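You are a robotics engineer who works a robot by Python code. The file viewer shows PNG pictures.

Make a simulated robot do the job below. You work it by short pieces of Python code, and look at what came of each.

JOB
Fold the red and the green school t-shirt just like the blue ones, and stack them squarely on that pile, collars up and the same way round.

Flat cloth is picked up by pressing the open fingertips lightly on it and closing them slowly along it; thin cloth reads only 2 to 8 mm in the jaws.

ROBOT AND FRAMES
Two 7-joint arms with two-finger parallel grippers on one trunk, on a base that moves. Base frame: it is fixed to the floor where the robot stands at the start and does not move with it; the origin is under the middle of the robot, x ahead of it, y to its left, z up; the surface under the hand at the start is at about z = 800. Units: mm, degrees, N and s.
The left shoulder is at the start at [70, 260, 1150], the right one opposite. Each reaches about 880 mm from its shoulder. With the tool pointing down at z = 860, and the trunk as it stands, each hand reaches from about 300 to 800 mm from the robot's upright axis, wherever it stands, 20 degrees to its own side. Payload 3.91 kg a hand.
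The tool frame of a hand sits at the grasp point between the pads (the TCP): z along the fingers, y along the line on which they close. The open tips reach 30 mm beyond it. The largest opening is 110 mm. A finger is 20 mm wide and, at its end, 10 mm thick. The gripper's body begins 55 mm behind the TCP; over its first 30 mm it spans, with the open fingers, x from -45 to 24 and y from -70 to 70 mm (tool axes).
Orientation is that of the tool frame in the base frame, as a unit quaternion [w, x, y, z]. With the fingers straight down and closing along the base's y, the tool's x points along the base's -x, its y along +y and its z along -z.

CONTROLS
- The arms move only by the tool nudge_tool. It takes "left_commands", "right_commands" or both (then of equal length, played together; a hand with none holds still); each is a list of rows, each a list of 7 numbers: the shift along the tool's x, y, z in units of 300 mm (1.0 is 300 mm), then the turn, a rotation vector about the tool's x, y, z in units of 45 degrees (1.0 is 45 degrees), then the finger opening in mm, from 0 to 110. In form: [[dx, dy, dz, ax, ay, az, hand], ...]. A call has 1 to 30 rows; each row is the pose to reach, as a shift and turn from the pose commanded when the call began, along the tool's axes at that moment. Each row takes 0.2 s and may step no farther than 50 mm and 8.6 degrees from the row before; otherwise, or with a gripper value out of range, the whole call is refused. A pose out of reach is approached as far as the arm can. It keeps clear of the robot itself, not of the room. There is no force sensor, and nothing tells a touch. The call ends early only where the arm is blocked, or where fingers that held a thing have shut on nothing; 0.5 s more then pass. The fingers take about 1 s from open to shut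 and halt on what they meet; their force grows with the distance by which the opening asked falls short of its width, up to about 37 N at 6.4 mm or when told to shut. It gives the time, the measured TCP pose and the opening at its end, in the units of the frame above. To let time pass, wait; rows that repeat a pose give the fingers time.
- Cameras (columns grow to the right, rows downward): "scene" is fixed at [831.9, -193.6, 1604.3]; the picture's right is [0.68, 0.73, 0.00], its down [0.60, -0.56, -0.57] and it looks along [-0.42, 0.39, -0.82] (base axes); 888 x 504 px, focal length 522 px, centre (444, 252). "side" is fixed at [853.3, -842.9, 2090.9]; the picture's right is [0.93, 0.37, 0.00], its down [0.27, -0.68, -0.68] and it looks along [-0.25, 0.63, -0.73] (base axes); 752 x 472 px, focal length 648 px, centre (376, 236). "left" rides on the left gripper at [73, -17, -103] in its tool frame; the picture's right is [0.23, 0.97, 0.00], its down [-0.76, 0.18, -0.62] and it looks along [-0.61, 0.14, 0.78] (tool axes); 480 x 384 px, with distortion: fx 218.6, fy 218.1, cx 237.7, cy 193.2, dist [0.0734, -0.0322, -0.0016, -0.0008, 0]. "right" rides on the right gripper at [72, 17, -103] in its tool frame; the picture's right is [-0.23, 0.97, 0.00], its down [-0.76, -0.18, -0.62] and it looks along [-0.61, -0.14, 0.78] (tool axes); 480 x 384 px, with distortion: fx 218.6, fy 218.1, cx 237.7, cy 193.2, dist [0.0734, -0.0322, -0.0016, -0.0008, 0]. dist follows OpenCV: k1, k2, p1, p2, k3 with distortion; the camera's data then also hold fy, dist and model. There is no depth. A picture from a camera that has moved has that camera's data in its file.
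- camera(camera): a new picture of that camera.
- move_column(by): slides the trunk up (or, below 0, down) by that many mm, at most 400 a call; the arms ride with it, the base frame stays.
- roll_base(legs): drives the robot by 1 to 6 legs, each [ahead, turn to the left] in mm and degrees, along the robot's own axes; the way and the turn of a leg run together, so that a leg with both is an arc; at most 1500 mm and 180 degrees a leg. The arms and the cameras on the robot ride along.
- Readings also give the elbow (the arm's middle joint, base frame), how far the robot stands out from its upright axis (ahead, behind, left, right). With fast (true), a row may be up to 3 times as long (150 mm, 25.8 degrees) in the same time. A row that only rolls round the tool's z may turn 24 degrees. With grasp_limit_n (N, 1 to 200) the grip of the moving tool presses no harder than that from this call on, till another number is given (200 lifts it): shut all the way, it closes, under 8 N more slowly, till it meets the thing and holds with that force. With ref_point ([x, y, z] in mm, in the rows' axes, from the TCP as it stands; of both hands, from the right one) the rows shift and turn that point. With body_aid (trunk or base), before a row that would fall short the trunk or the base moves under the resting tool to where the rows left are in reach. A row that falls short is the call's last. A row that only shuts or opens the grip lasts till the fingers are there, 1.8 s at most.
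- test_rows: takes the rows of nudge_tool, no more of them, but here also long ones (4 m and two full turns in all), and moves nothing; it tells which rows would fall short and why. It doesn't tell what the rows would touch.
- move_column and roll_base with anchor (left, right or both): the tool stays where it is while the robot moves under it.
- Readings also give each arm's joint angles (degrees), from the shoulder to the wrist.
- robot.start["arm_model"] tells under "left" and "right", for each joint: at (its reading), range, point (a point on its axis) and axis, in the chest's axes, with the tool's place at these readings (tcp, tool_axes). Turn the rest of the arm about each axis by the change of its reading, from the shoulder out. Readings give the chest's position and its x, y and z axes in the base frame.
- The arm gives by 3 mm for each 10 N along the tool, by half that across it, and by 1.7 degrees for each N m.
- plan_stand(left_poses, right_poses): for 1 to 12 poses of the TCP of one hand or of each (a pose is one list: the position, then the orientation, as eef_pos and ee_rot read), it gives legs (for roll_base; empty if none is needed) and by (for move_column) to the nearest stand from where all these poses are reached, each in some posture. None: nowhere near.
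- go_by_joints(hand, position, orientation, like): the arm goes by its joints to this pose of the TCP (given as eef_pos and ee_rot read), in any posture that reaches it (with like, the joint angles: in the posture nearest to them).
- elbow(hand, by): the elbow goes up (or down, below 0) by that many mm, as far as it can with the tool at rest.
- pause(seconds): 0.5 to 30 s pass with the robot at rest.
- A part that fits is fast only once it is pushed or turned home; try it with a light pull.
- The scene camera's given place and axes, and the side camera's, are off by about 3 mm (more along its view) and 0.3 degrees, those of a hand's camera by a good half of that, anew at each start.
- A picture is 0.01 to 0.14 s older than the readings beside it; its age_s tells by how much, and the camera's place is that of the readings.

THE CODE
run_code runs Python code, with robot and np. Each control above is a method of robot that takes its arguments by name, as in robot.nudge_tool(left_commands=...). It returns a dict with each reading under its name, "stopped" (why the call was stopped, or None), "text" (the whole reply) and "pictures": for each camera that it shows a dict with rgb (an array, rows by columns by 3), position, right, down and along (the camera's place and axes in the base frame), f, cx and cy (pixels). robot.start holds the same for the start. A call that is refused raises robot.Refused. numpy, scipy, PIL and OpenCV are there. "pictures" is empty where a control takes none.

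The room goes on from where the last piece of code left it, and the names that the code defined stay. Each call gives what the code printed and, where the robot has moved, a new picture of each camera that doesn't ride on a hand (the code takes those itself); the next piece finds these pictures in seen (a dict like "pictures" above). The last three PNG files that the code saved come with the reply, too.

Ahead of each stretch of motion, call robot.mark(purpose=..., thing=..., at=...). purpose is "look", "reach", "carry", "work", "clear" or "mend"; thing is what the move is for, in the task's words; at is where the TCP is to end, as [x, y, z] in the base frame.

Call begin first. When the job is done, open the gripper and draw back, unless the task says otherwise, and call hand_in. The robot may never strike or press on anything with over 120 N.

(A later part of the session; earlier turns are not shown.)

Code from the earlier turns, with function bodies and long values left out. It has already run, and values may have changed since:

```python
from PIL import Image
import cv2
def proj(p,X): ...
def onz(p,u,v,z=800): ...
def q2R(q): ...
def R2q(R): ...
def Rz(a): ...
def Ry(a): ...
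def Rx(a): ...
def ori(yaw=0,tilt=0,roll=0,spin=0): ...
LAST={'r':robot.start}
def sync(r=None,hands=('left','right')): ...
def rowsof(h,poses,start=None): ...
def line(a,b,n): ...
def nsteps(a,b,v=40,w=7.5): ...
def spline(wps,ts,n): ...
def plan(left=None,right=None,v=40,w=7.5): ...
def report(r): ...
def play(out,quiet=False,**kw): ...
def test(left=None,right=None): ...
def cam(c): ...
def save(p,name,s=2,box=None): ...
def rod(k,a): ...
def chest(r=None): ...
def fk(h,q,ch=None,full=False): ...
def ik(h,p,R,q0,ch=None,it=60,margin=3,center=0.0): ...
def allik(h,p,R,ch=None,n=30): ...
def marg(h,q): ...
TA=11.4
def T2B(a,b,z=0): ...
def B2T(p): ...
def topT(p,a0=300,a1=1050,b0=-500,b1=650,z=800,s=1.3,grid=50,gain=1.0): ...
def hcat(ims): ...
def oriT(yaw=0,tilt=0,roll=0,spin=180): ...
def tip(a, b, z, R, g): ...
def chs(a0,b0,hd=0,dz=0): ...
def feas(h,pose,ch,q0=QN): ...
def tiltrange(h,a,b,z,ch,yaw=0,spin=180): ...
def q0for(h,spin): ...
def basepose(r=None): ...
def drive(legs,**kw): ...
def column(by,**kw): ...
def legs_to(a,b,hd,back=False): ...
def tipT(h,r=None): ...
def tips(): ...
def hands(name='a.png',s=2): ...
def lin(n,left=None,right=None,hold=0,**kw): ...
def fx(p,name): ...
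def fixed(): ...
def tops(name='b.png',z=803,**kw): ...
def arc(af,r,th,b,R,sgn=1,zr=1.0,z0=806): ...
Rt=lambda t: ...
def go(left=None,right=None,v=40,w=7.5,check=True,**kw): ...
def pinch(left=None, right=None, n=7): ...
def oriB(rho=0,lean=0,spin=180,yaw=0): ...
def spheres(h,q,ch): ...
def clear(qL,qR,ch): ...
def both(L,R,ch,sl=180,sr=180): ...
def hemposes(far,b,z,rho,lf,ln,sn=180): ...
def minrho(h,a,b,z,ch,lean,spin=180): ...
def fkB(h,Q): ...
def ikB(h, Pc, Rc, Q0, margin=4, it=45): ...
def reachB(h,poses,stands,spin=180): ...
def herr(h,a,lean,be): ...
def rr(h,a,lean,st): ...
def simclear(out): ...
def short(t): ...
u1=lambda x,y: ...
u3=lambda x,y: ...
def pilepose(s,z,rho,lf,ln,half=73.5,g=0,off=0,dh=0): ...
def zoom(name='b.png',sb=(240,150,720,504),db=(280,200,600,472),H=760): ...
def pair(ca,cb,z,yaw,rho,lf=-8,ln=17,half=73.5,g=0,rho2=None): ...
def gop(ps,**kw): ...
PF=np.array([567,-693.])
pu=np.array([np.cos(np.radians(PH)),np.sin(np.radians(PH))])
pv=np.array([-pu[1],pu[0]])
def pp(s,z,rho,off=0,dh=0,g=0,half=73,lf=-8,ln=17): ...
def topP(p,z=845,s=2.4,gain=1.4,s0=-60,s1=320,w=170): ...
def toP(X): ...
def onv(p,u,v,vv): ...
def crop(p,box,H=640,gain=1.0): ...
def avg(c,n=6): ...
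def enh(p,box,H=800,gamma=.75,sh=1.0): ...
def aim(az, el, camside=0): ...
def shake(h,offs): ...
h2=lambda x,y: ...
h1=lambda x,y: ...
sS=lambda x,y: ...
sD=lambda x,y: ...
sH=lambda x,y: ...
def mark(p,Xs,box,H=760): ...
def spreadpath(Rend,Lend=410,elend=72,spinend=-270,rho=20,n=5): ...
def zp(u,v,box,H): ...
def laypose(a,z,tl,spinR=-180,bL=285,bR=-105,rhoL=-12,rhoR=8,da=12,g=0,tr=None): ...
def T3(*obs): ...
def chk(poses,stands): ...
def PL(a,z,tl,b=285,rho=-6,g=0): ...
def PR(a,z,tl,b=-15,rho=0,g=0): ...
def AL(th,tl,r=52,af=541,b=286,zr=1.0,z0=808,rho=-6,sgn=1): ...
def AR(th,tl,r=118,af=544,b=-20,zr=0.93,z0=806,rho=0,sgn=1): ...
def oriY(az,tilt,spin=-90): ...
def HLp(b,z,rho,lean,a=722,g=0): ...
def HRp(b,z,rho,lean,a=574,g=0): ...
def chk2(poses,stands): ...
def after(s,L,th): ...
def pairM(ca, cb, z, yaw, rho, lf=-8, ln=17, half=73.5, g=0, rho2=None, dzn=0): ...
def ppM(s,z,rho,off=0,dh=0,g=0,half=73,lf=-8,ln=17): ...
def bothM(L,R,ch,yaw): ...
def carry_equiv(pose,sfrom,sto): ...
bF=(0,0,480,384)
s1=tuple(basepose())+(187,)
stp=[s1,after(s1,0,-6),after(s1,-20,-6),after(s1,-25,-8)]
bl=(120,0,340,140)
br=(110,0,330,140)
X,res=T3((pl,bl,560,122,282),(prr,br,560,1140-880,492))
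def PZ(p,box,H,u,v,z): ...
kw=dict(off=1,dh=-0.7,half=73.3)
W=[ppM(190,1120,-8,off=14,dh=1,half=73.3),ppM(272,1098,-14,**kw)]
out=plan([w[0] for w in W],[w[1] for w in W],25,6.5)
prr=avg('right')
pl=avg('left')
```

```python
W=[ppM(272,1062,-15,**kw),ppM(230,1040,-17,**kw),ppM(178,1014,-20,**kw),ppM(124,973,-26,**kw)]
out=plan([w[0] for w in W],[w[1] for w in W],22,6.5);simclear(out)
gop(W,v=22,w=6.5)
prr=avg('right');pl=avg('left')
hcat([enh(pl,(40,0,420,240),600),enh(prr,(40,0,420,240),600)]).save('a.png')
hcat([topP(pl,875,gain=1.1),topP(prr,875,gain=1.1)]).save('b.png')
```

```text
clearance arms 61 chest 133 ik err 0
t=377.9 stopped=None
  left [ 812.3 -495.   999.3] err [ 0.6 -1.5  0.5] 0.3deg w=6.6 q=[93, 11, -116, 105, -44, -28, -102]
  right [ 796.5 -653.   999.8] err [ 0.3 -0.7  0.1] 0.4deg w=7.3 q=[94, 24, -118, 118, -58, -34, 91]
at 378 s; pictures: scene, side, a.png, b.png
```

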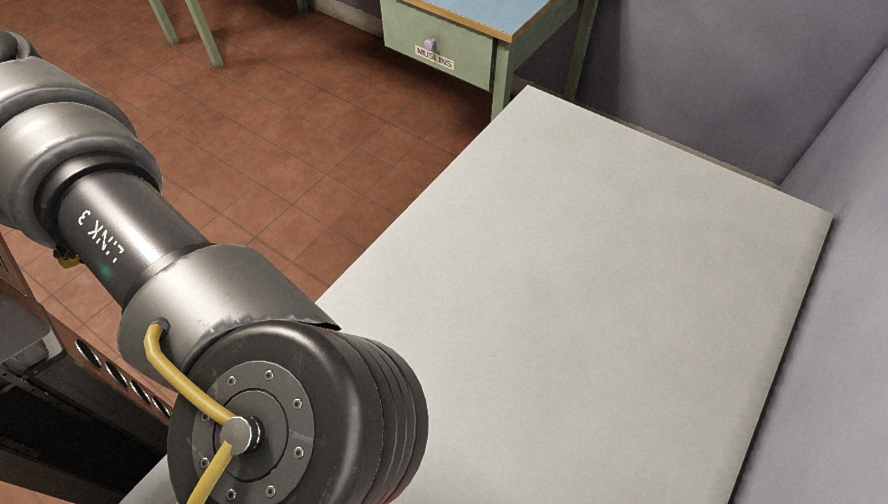

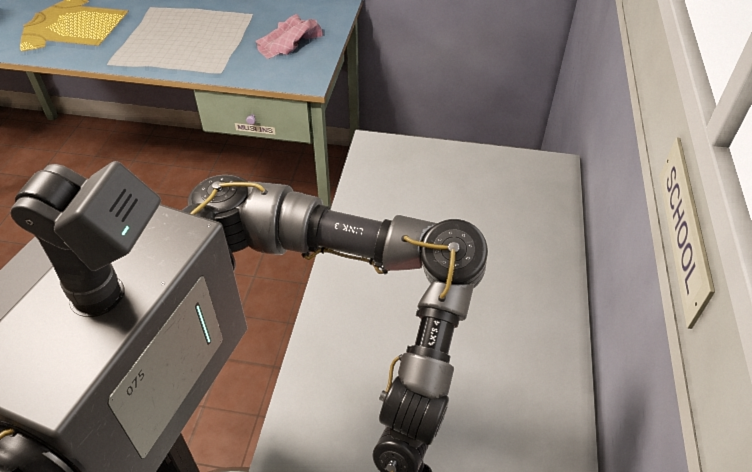

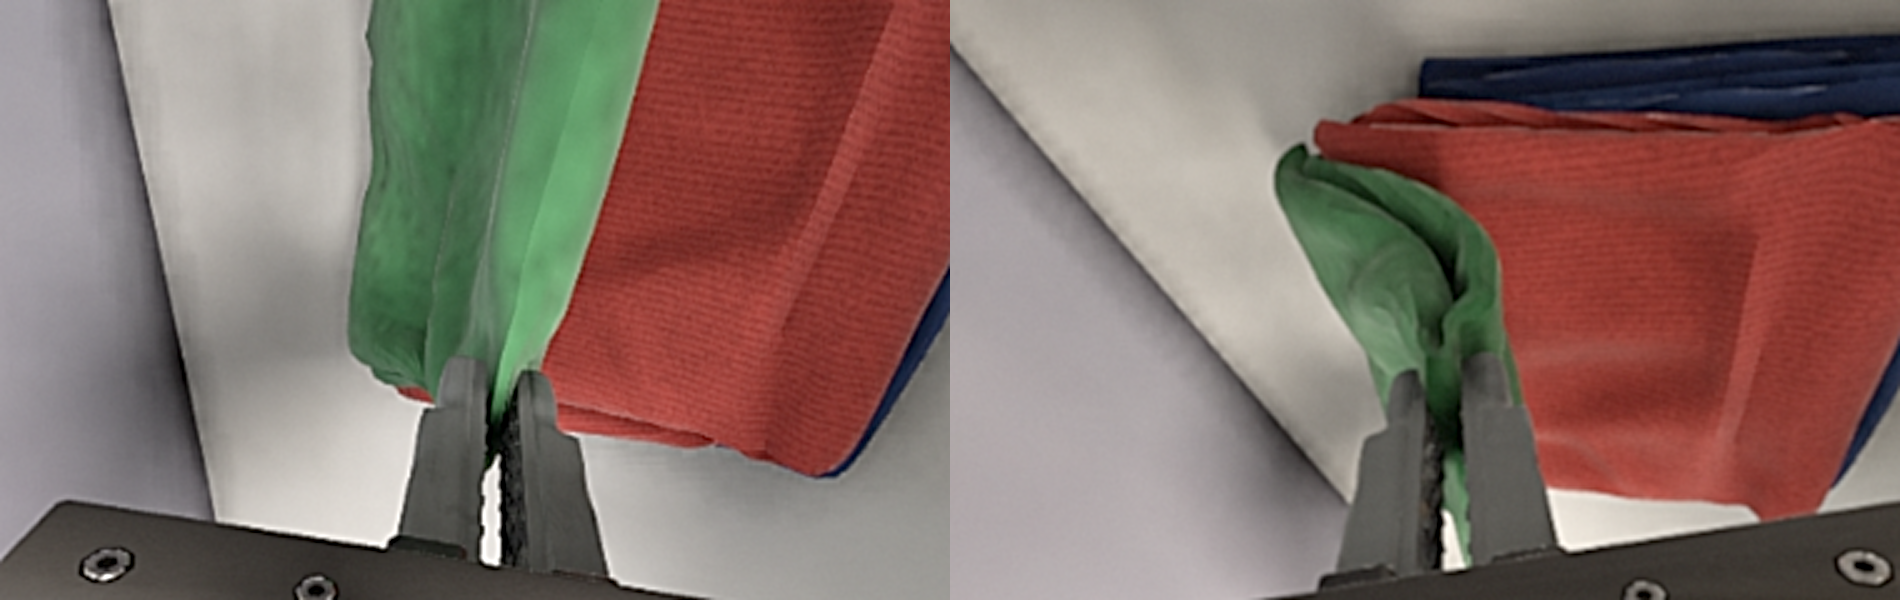

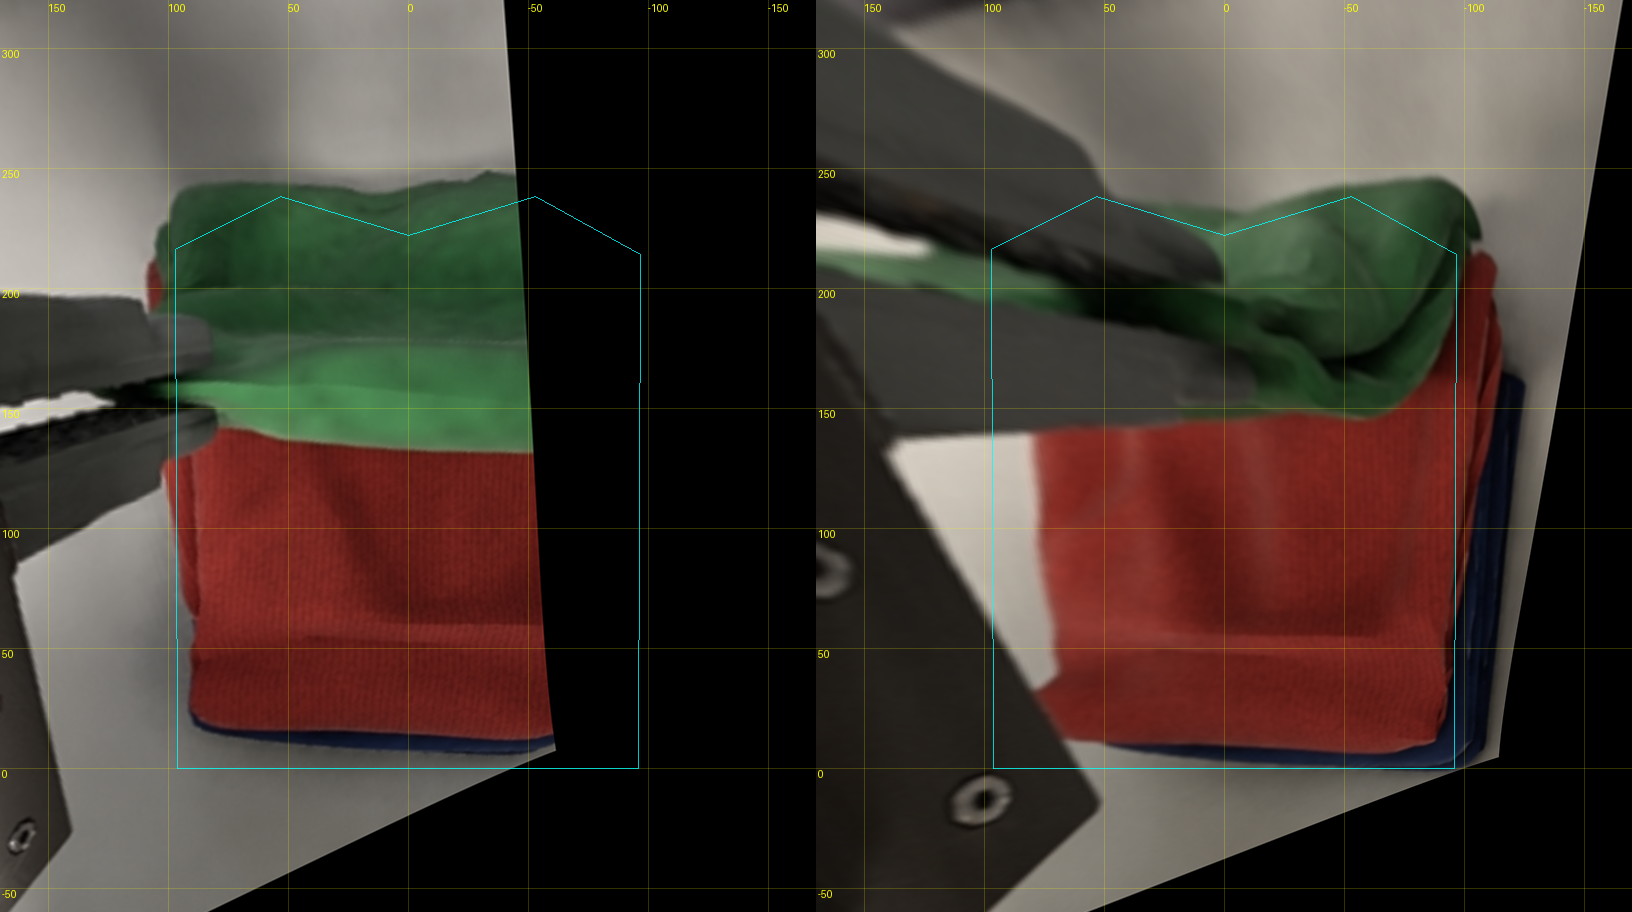

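```python
W=[ppM(79,929,-33,**kw),ppM(48,893,-39,**kw),ppM(27,880,-42,**kw)]
out=plan([w[0] for w in W],[w[1] for w in W],20,6.5);simclear(out)
gop(W,v=20,w=6.5)
for h in('left','right'): print(h,np.round(toP(T2B(*tipT(h))),1))
prr=avg('right');pl=avg('left')
hcat([enh(pl,(0,0,380,260),620),enh(prr,(40,0,420,260),620)]).save('a.png')
hcat([topP(pl,880,gain=1.1),topP(prr,880,gain=1.1)]).save('b.png')
```

```text
clearance arms 61 chest 127 ik err 11
Traceback (most recent call last):
  File "code137", line 3, in <module>
    gop(W,v=20,w=6.5)
    ~~~^^^^^^^^^^^^^^
  File "code49", line 5, in gop
    def gop(ps,**kw): return go([p[0] for p in ps],[p[1] for p in ps],**kw)
                             ~~^^^^^^^^^^^^^^^^^^^^^^^^^^^^^^^^^^^^^^^^^^^^
  File "code20", line 7, in go
    if 'every row is in reach' not in t: raise RuntimeError('not moved: '+t)
                                         ^^^^^^^^^^^^^^^^^^^^^^^^^^^^^^^^^^^
RuntimeError: not moved: right hand would fall short: row 8 (row 8: joint 3, 5 at its end (1 is at the shoulder); short by 10.0 mm and 1.0 degrees; another posture of the arm reaches the last pose; with body_aid the robot looks for a place from which the rows are in reach)
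at 378 s; pictures: scene, side
```

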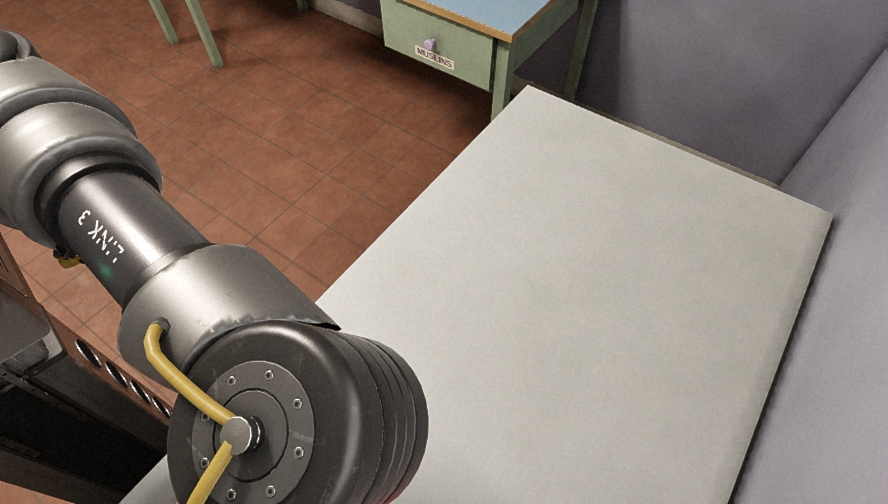

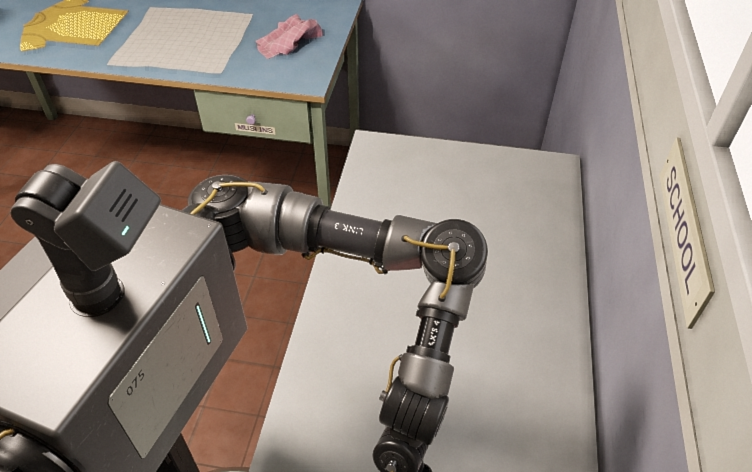

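```python
def trial(r1,r2,r3,lf,back=True):
    k=dict(kw,lf=lf)
    W=[ppM(79,929,r1,**dict(kw,lf=(lf-8)/2)),ppM(48,893,r2,**k),ppM(27,880,r3,**k)]
    W2=W+[ppM(-2,888,r3,g=30,**k),ppM(-10,940,r3+10,g=30,**k)]
    out=plan([w[0] for w in W2],[w[1] for w in W2],20,6.5);simclear(out)
    print((r1,r2,r3,lf),robot.test_rows(**{h+'_commands':rowsof(h,out[h]) for h in out})['text'][:230]);return W
for a in[(-33,-39,-42,-16),(-33,-39,-42,-22),(-28,-30,-30,-8),(-28,-30,-30,-16),(-40,-48,-50,-12),(-26,-24,-22,-12)]: trial(*a)
```

```text
clearance arms 63 chest 97 ik err 0
(-33, -39, -42, -16) every row is in reach
  clearance arms 65 chest 115 ik err 0
(-33, -39, -42, -22) every row is in reach
  clearance arms 61 chest 136 ik err 0
(-28, -30, -30, -8) every row is in reach
  clearance arms 63 chest 136 ik err 0
(-28, -30, -30, -16) every row is in reach
  clearance arms 62 chest 24 ik err 11
(-40, -48, -50, -12) left hand would fall short: row 8, 9, 10, 12 (row 8: joint 3, 7 at its end (1 is at the shoulder); short by 11.0 mm and 1.0 degrees; another posture of the arm reaches the last pose; with body_aid the robot looks for a place from 
  clearance arms 62 chest 141 ik err 0
(-26, -24, -22, -12) every row is in reach
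at 378 s; pictures: scene, side
```

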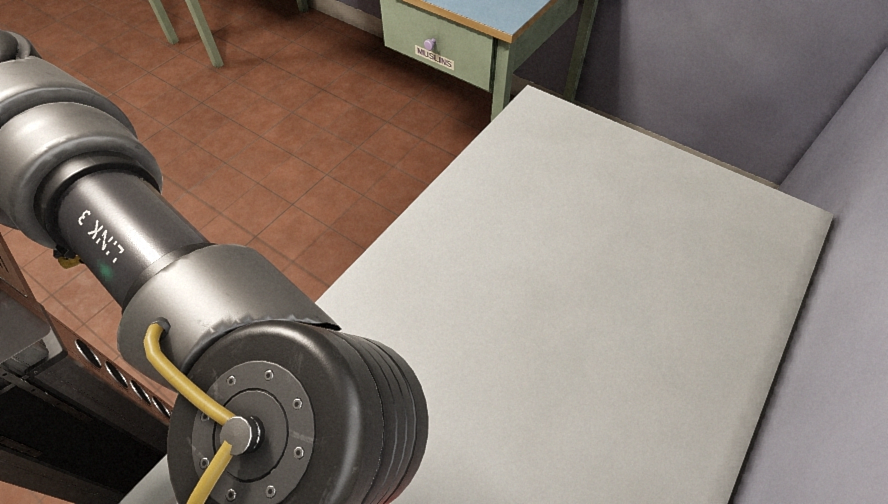

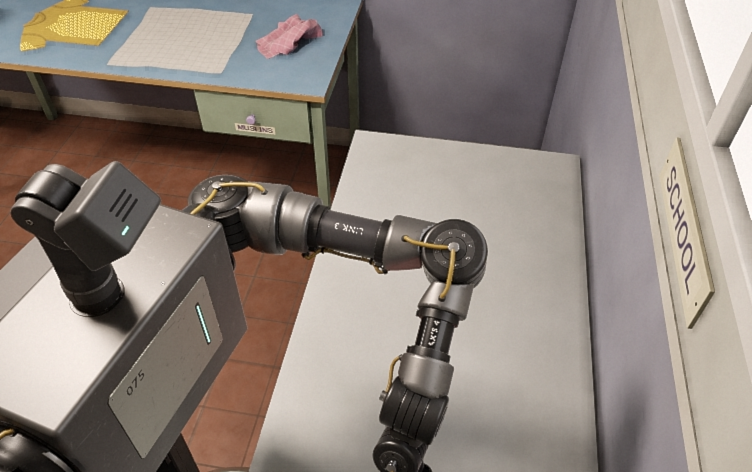

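```python
W=trial(-32,-37,-39,-14)
gop(W,v=20,w=6.5)
for h in('left','right'): print(h,np.round(toP(T2B(*tipT(h))),1))
prr=avg('right');pl=avg('left')
hcat([enh(pl,(0,0,380,260),620),enh(prr,(40,0,420,260),620)]).save('a.png')
hcat([topP(pl,880,gain=1.1),topP(prr,880,gain=1.1)]).save('b.png')
```

```text
clearance arms 62 chest -29 ik err 27
(-32, -37, -39, -14) right hand would fall short: row 10, 11, 12 (row 10: the arm can't take that pose from this posture; short by 7.0 mm and 2.0 degrees; another posture of the arm reaches the last pose; with body_aid the robot looks for a place from
t=380.5 stopped=None
  left [ 710.1 -487.3  902.2] err [ 0.6 -2.2 -0.1] 0.2deg w=6.6 q=[77, 8, -130, 116, -26, -66, -112]
  right [ 693.5 -648.3  902.6] err [-0.5 -1.4 -0. ] 0.2deg w=7.3 q=[76, 27, -142, 126, 13, -75, 36]
left [ 28.6  72.1 879.9]
right [ 25.8 -73.6 880. ]
at 386 s; pictures: scene, side, a.png, b.png
```

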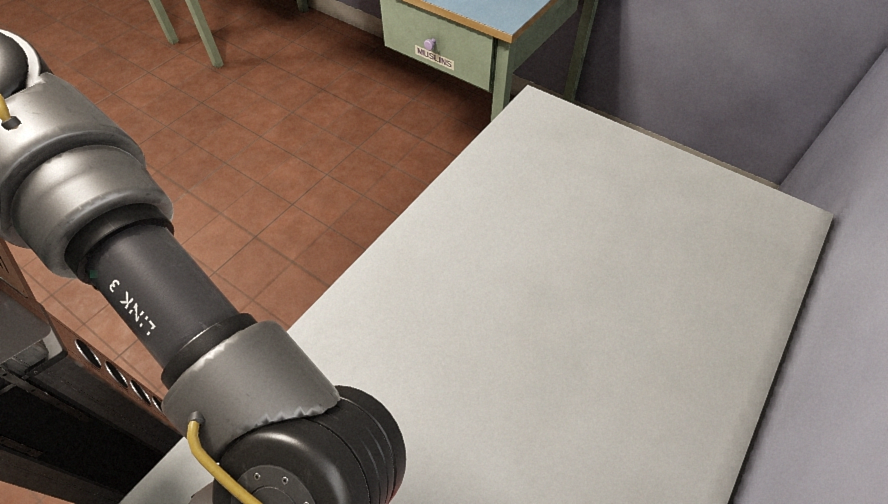

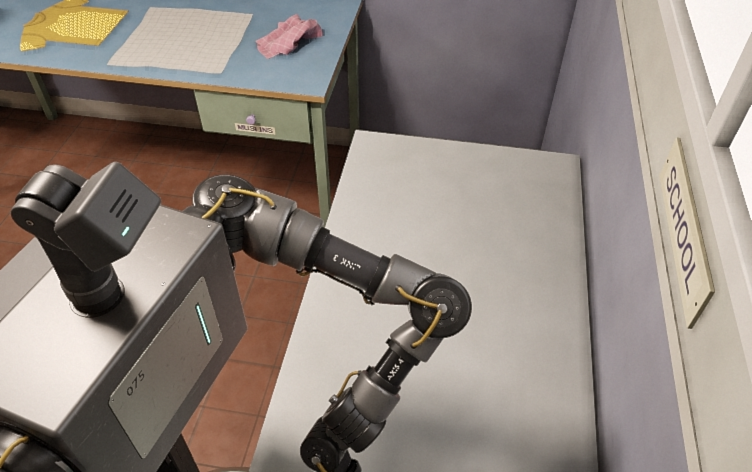

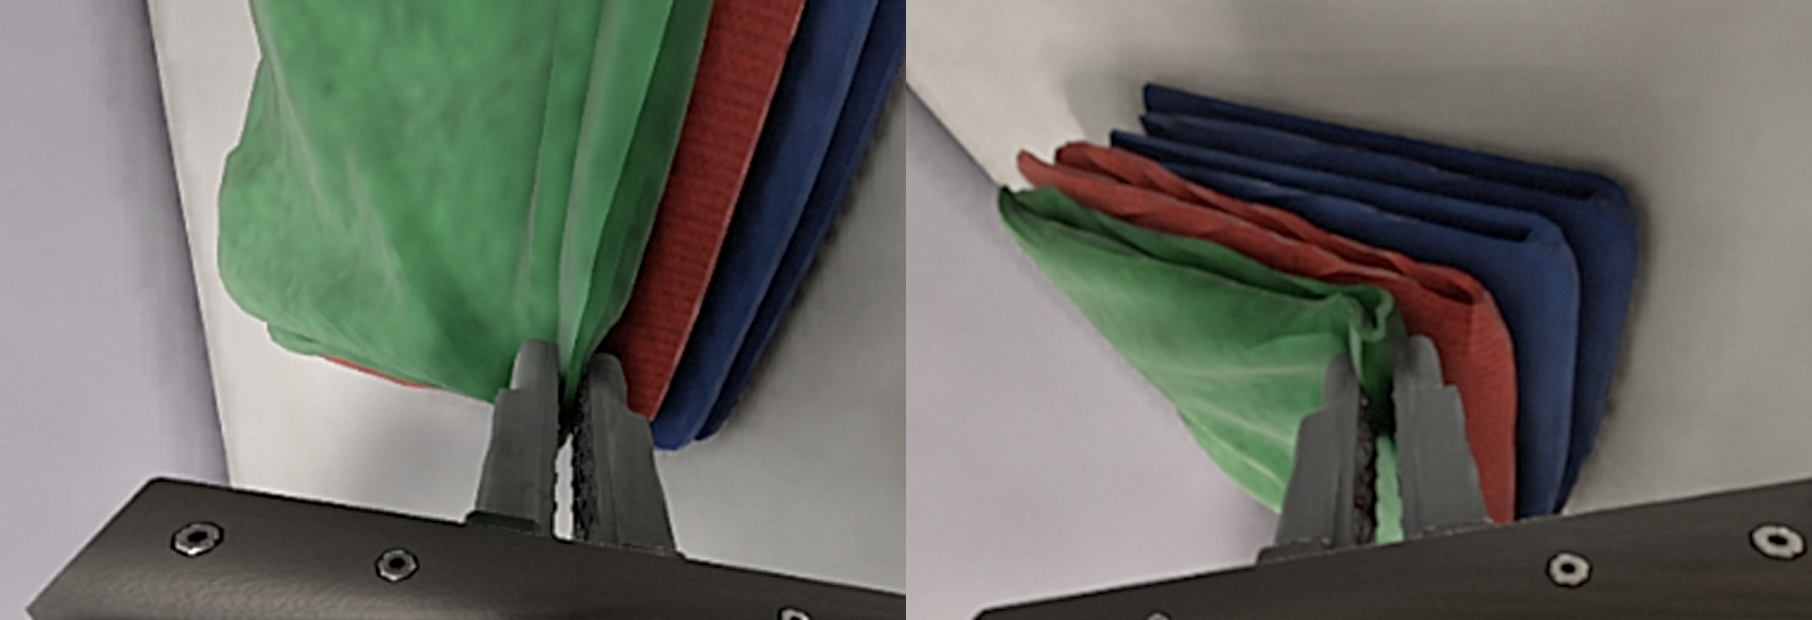

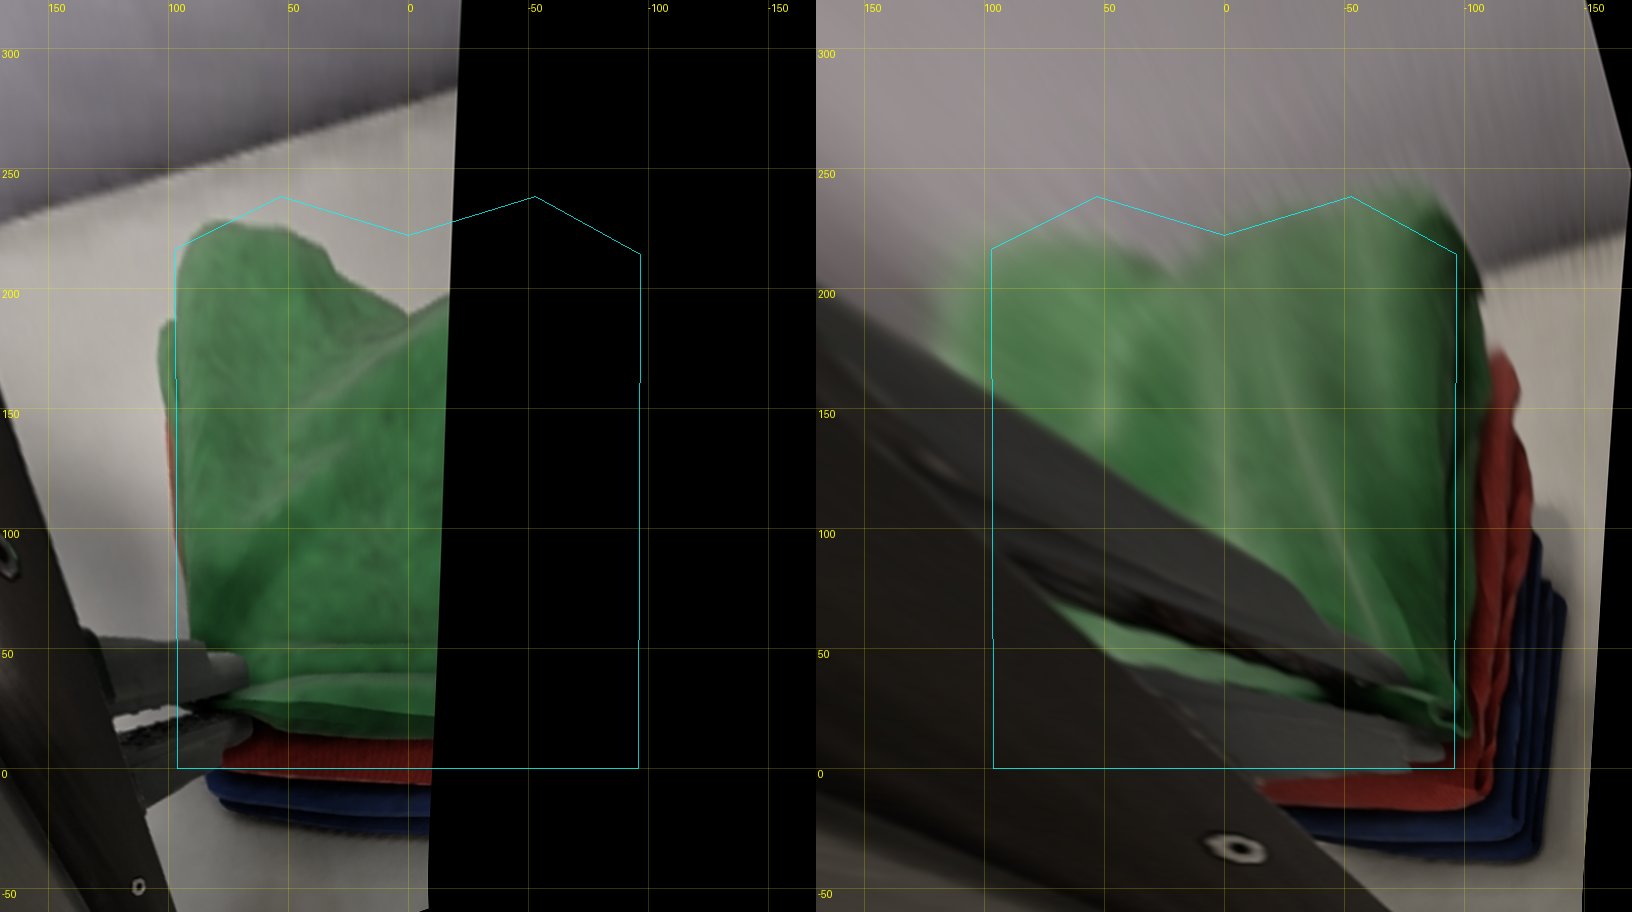

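```python
print(tips());print(LAST['r']['right_joint angles'],LAST['r']['left_joint angles'])
def away(lf1,r1,lf2,r2,s1=0,s2=-8,z1=889):
    W=[ppM(s1,z1,r1,g=30,**dict(kw,lf=lf1)),ppM(s2,940,r2,g=30,**dict(kw,lf=lf2)),ppM(40,1040,-15,g=40,**dict(kw,lf=lf2,half=85))]
    out=plan([w[0] for w in W],[w[1] for w in W],22,6.5);simclear(out)
    print((lf1,r1,lf2,r2,s1,s2),robot.test_rows(**{h+'_commands':rowsof(h,out[h]) for h in out})['text'][:200]);return W
for a in[(-20,-39,-22,-30),(-22,-42,-25,-35),(-18,-34,-20,-24),(-24,-39,-28,-30),(-16,-32,-16,-20),(-20,-44,-22,-40)]: away(*a)
```

```text
tips [[614.5, -631.7, 879.9], [571.3, -770.9, 880.0]]
None
[75.6, 26.8, -141.5, 126.3, 12.7, -75.0, 36.3] [77.4, 8.3, -129.6, 115.5, -25.6, -65.9, -112.1]
  clearance arms 81 chest 121 ik err 0
(-20, -39, -22, -30, 0, -8) every row is in reach
  clearance arms 84 chest 114 ik err 1
(-22, -42, -25, -35, 0, -8) every row is in reach
  clearance arms 79 chest 132 ik err 0
(-18, -34, -20, -24, 0, -8) every row is in reach
  clearance arms 85 chest 130 ik err 0
(-24, -39, -28, -30, 0, -8) every row is in reach
  clearance arms 76 chest 136 ik err 0
(-16, -32, -16, -20, 0, -8) every row is in reach
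  clearance arms 81 chest -10 ik err 151
(-20, -44, -22, -40, 0, -8) left hand would fall short: row 5, 6, 7, 8, 9, 10 (row 5: joint 5, 7 at its end (1 is at the shoulder); short by 20.0 mm and 4.0 degrees; another posture of the arm reaches the last pose; with body_ai
at 386 s; pictures: scene, side
```

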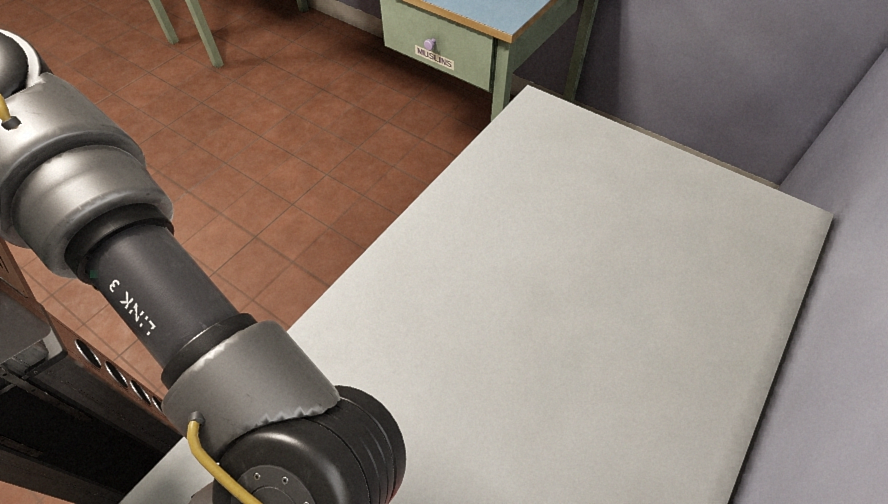

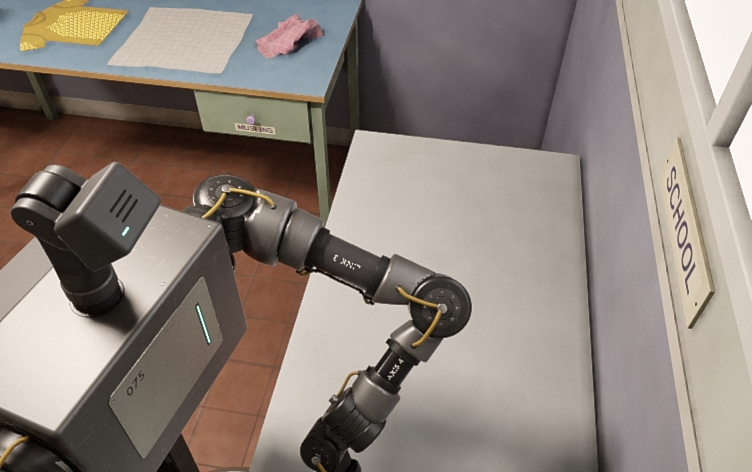

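```python
L,R=ppM(26,886,-39,g=30,**dict(kw,lf=-15))
Wend=[ppM(0,889,-39,g=30,**dict(kw,lf=-20)),ppM(-8,940,-30,g=30,**dict(kw,lf=-22)),ppM(45,1060,-15,g=40,**dict(kw,lf=-16,half=85))]
robot.mark(purpose='clear',thing='folded green t-shirt on the pile',at=list(Wend[-1][1][0]))
lin(2,left=L,right=R,hold=2)
gop(Wend,v=[14,24,35],w=6.5)
prr=avg('right');pl=avg('left')
hcat([enh(pl,(0,0,420,280),620),enh(prr,(0,0,420,280),620)]).save('a.png')
hcat([topP(pl,880,gain=1.1),topP(prr,880,gain=1.1)]).save('b.png')
```

```text
t=386.6 stopped=None
  left [ 709.5 -486.   908. ] err [ 1.  -1.  -0.3] 0.2deg w=30.4 q=[77, 9, -128, 116, -29, -66, -110]
  right [ 693.7 -647.5  908.7] err [ 0.7 -0.1  0.2] 0.2deg w=30.4 q=[76, 27, -144, 127, 20, -74, 31]
t=389.2 stopped=None
  left [ 739.7 -477.7 1088. ] err [ 0.5 -1.8  0.3] 0.1deg w=40.6 q=[97, 16, -98, 120, -66, -14, -85]
  right [ 721.2 -662.3 1088.5] err [-0.3 -0.2  0.6] 0.2deg w=40.6 q=[116, 30, -128, 135, -44, -18, 98]
at 389 s; pictures: scene, side, a.png, b.png
```

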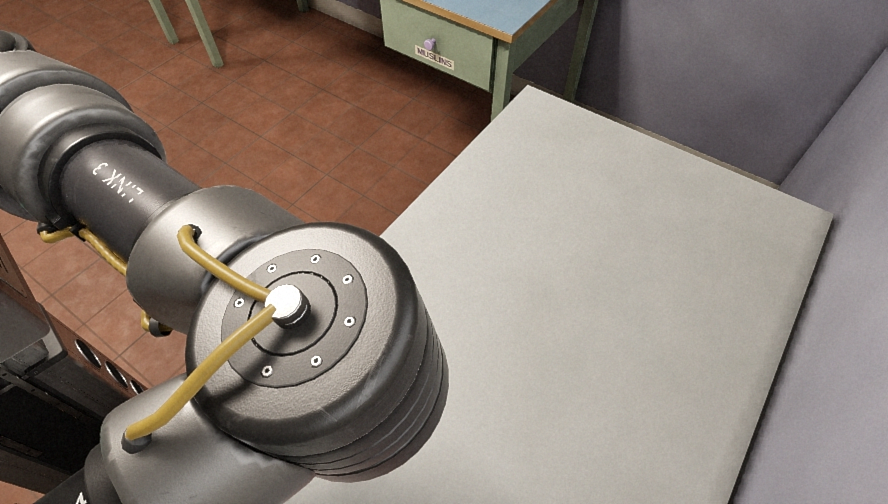

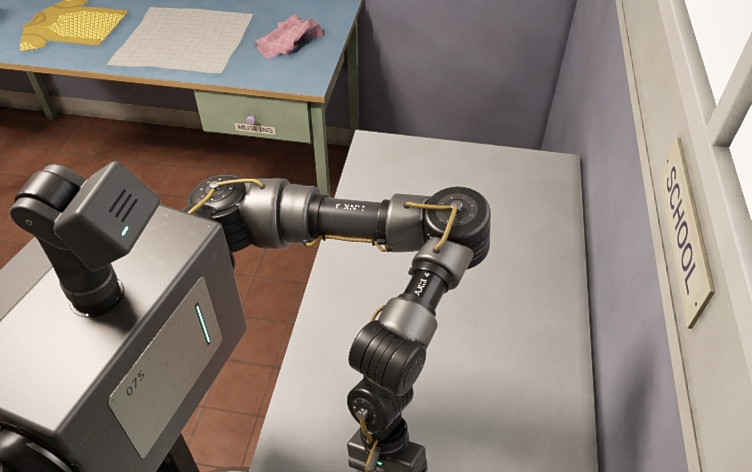

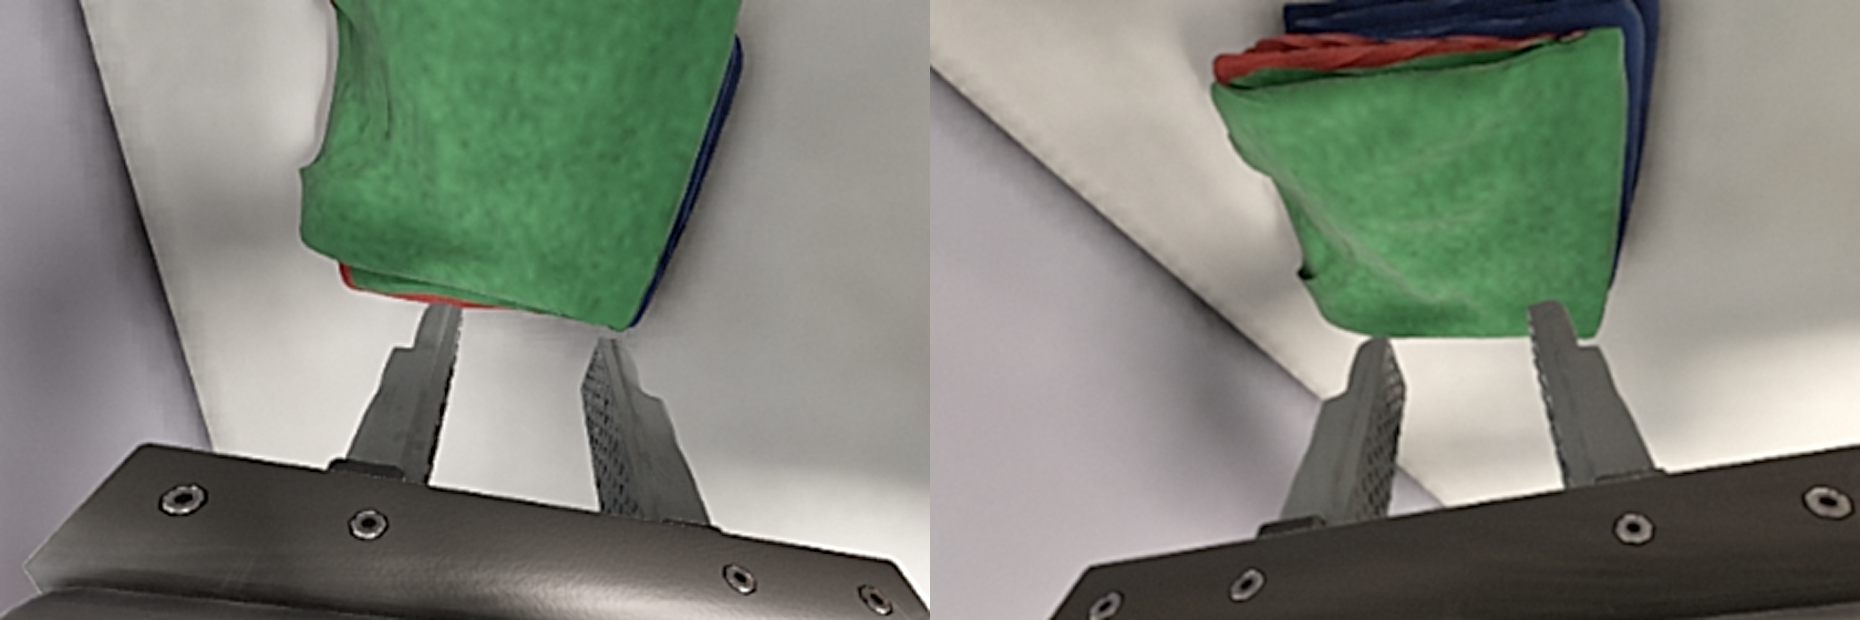

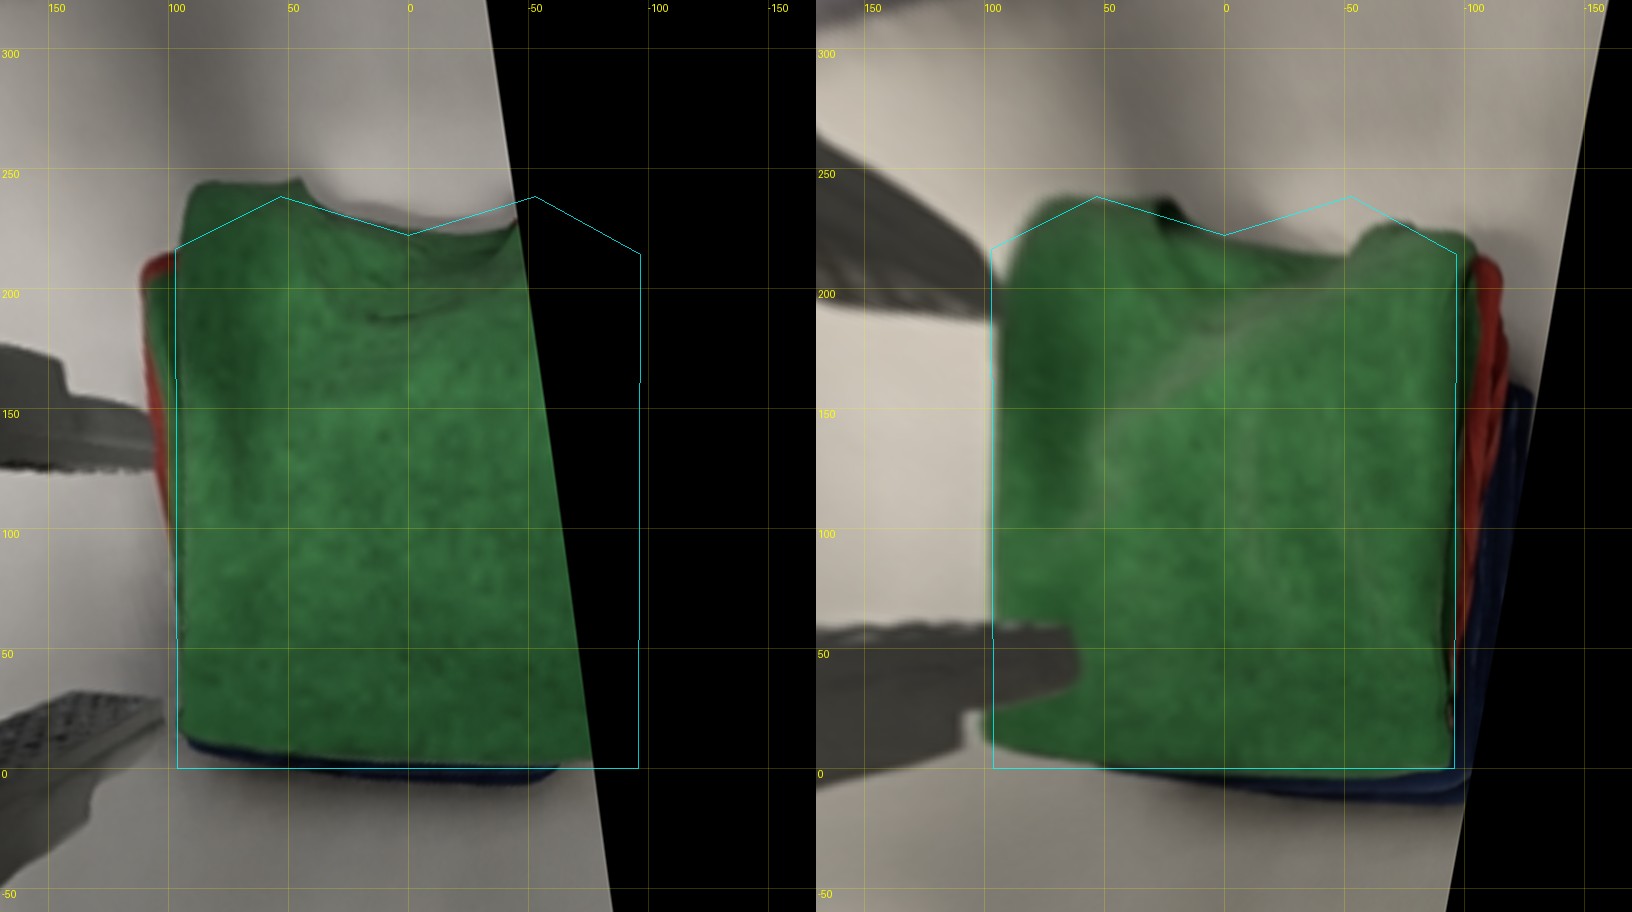

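```python
prr=avg('right',20);pl=avg('left',20)
def st(p,box,H):
    a=np.array(p['rgb'],np.float32)[box[1]:box[3],box[0]:box[2]]
    a=cv2.resize(a,(int(a.shape[1]*H/a.shape[0]),H),interpolation=cv2.INTER_CUBIC)
    g=a[...,1];m=(a[...,1]>a[...,0]*1.25)
    lo,hi=np.percentile(g[m],[1,99.5]);return Image.fromarray((np.clip((g-lo)/(hi-lo),0,1)*255).astype(np.uint8)).convert('RGB')
hcat([st(pl,(120,0,260,150),800),st(prr,(110,10,250,160),800)]).save('a.png')
bl=(0,0,420,280)
for nm,a,b in[('near-left corner',(622,329),(1592-930,338)),('collar L',(301,169),(1300-930,272)),('shoulder L',(305,243),(1335-930,325))]:
    X,res=T3((pl,bl,620,*a),(prr,bl,620,*b));print(nm,np.round(toP(T2B(*X)),1),res)
```

```text
near-left corner [ 14.3  93.4 886. ] [array([1.2, 0.4]), array([-1.1, -0.1])]
collar L [262.3  44.  849.5] [array([1.6, 0.7]), array([-1.1,  0.3])]
shoulder L [245.7  90.8 866.6] [array([2.1, 0.8]), array([-1.4,  0.4])]
at 389 s; pictures: a.png
```

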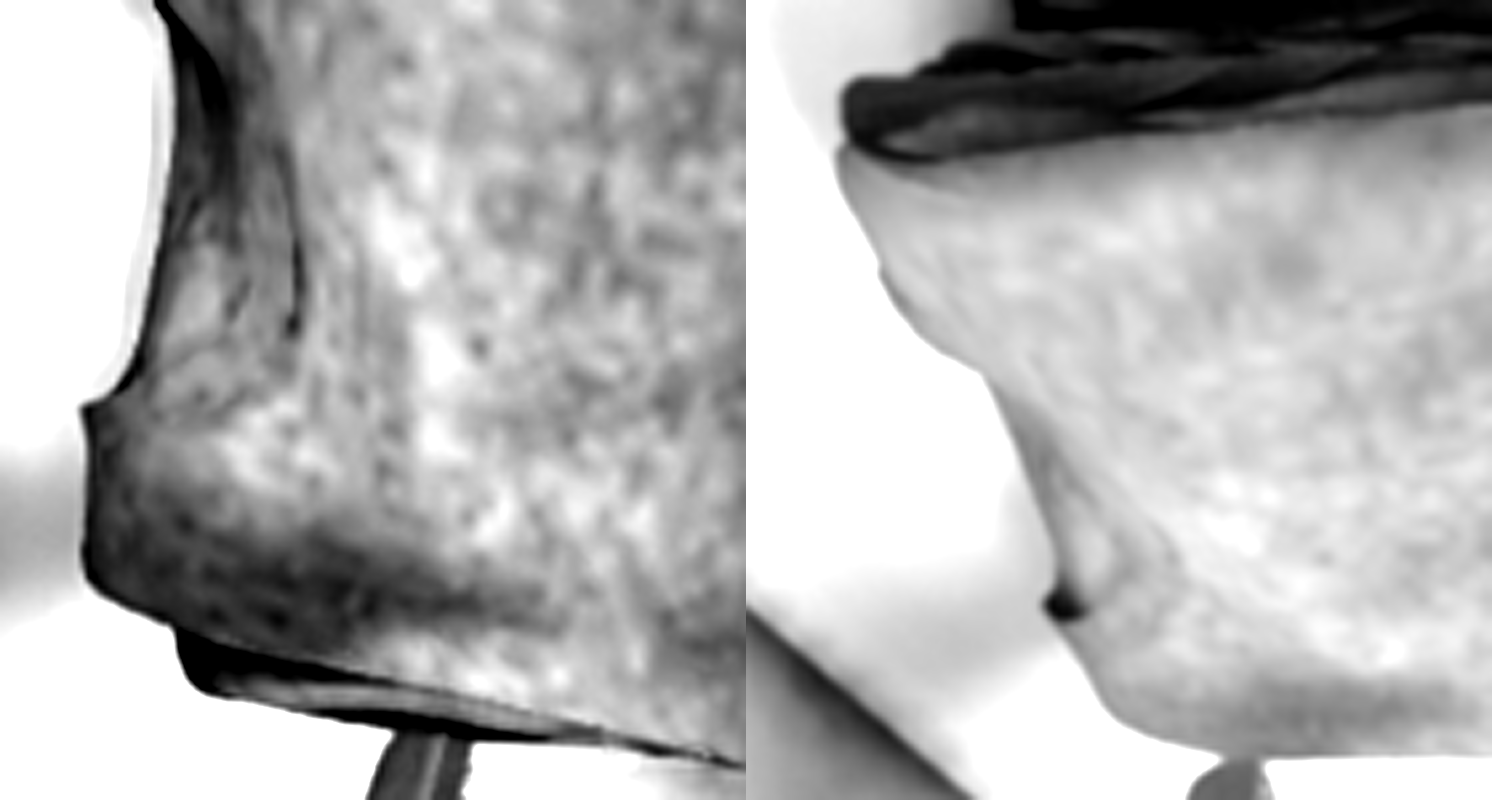

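```python
r=robot.pause(seconds=2);print(r['stopped'],r['left_eef_pos'],r['right_eef_pos'])
pl2=avg('left',20);pr2=avg('right',20)
print('change',np.abs(pl2['rgb']-pl['rgb'])[:150,120:340].mean(),np.abs(pr2['rgb']-prr['rgb'])[:150,120:340].mean())
def samp(p,Sg,Vg,z):
    AB=PF+Sg[...,None]*pu+Vg[...,None]*pv
    X=np.concatenate([AB,np.full_like(Sg,z)[...,None]],-1)@Rz(TA).T
    uv=np.nan_to_num(proj(p,X),nan=-10).astype(np.float32)
    g=cv2.remap(p['rgb'][...,1].astype(np.float32),uv[...,0],uv[...,1],cv2.INTER_CUBIC)
    return g-cv2.GaussianBlur(g,(0,0),5)
for s in(200,160,120,80,35):
    row=[]
    for v in(55,15,-25):
        Sg,Vg=np.meshgrid(s+np.arange(-22,23.),v+np.arange(-22,23.),indexing='ij');best=(-1,0)
        for z in range(850,925,2):
            a=samp(pl2,Sg,Vg,z)
            for ds in(-8,-6,-4,-2,0):
                b=samp(pr2,Sg+ds,Vg,z);c=(a*b).sum()/np.sqrt((a*a).sum()*(b*b).sum()+1e-6)
                if c>best[0]: best=(round(float(c),2),z)
        row.append(best)
    print(s,row)
hcat([enh(pl2,(100,0,380,200),640),enh(pr2,(100,0,380,200),640)]).save('a.png')
```

```text
None [739.6, -477.4, 1087.5] [721.3, -662.0, 1088.0]
change 1.7843889 1.2468904
200 [(0.78, 874), (0.64, 872), (0.2, 870)]
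160 [(0.45, 876), (0.5, 886), (0.6, 892)]
120 [(0.61, 882), (0.7, 882), (0.54, 886)]
80 [(0.38, 882), (0.86, 880), (0.67, 884)]
35 [(0.47, 882), (0.79, 882), (0.8, 882)]
at 391 s; pictures: scene, side, a.png
```

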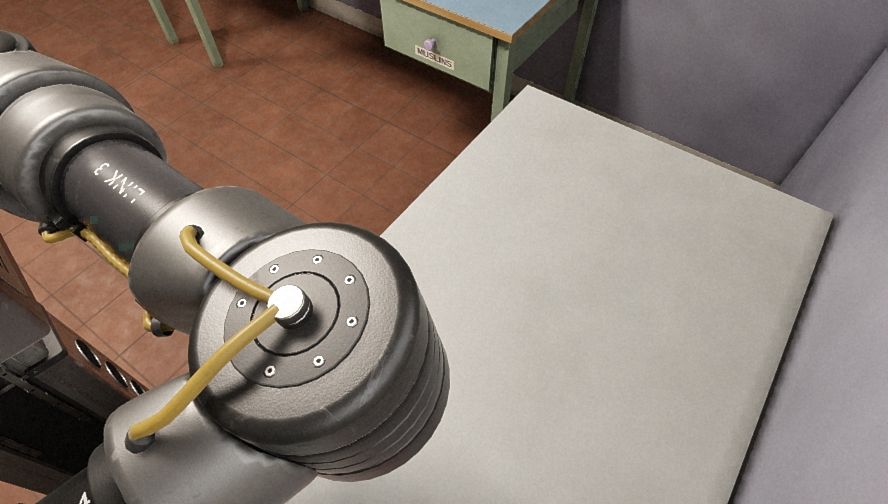

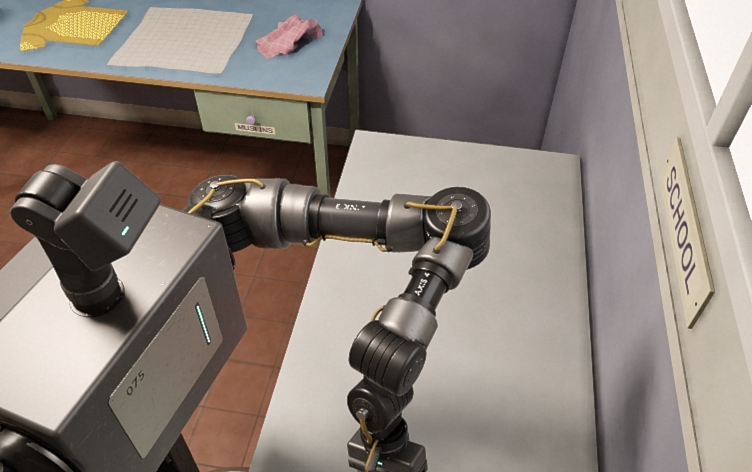

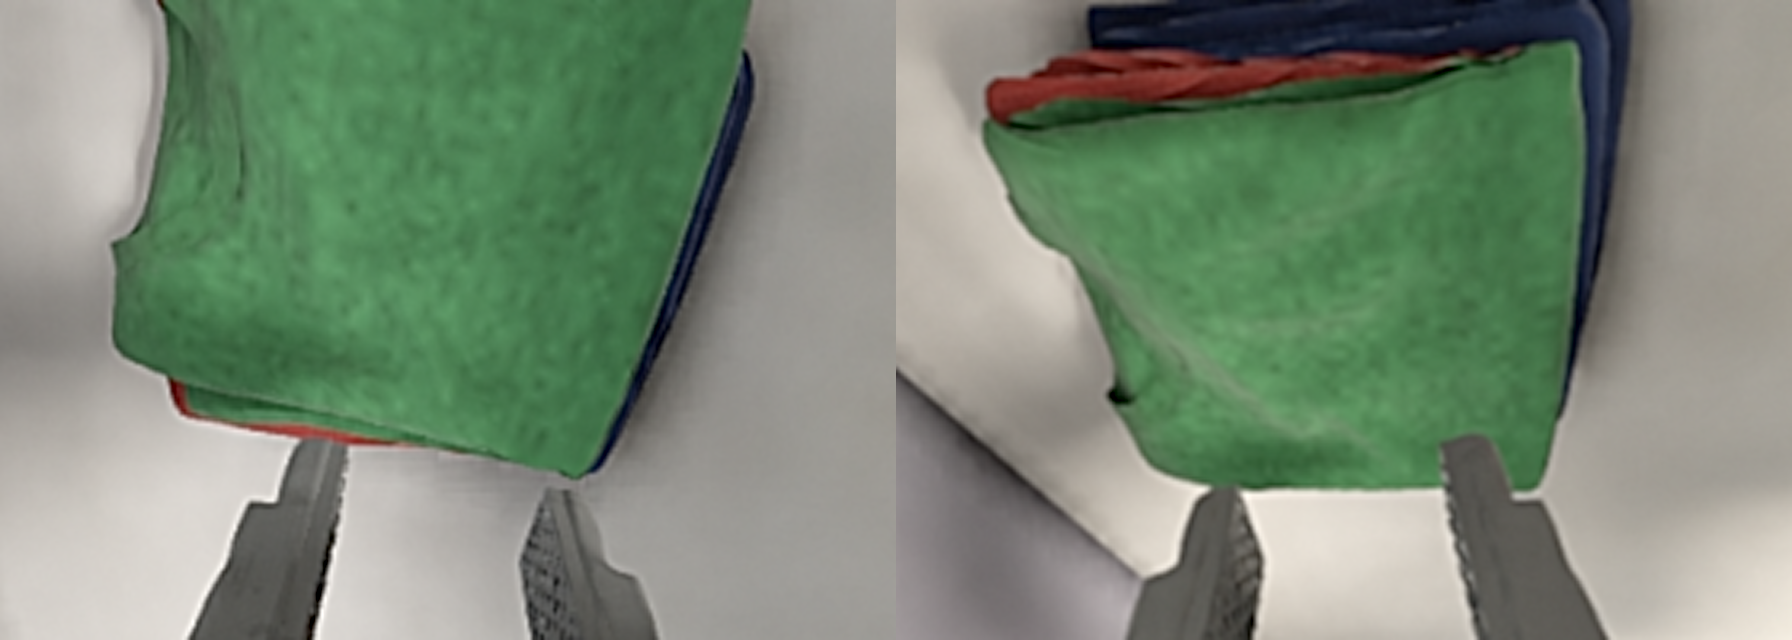

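Request:
hand_in()

```text
Handed in.
```

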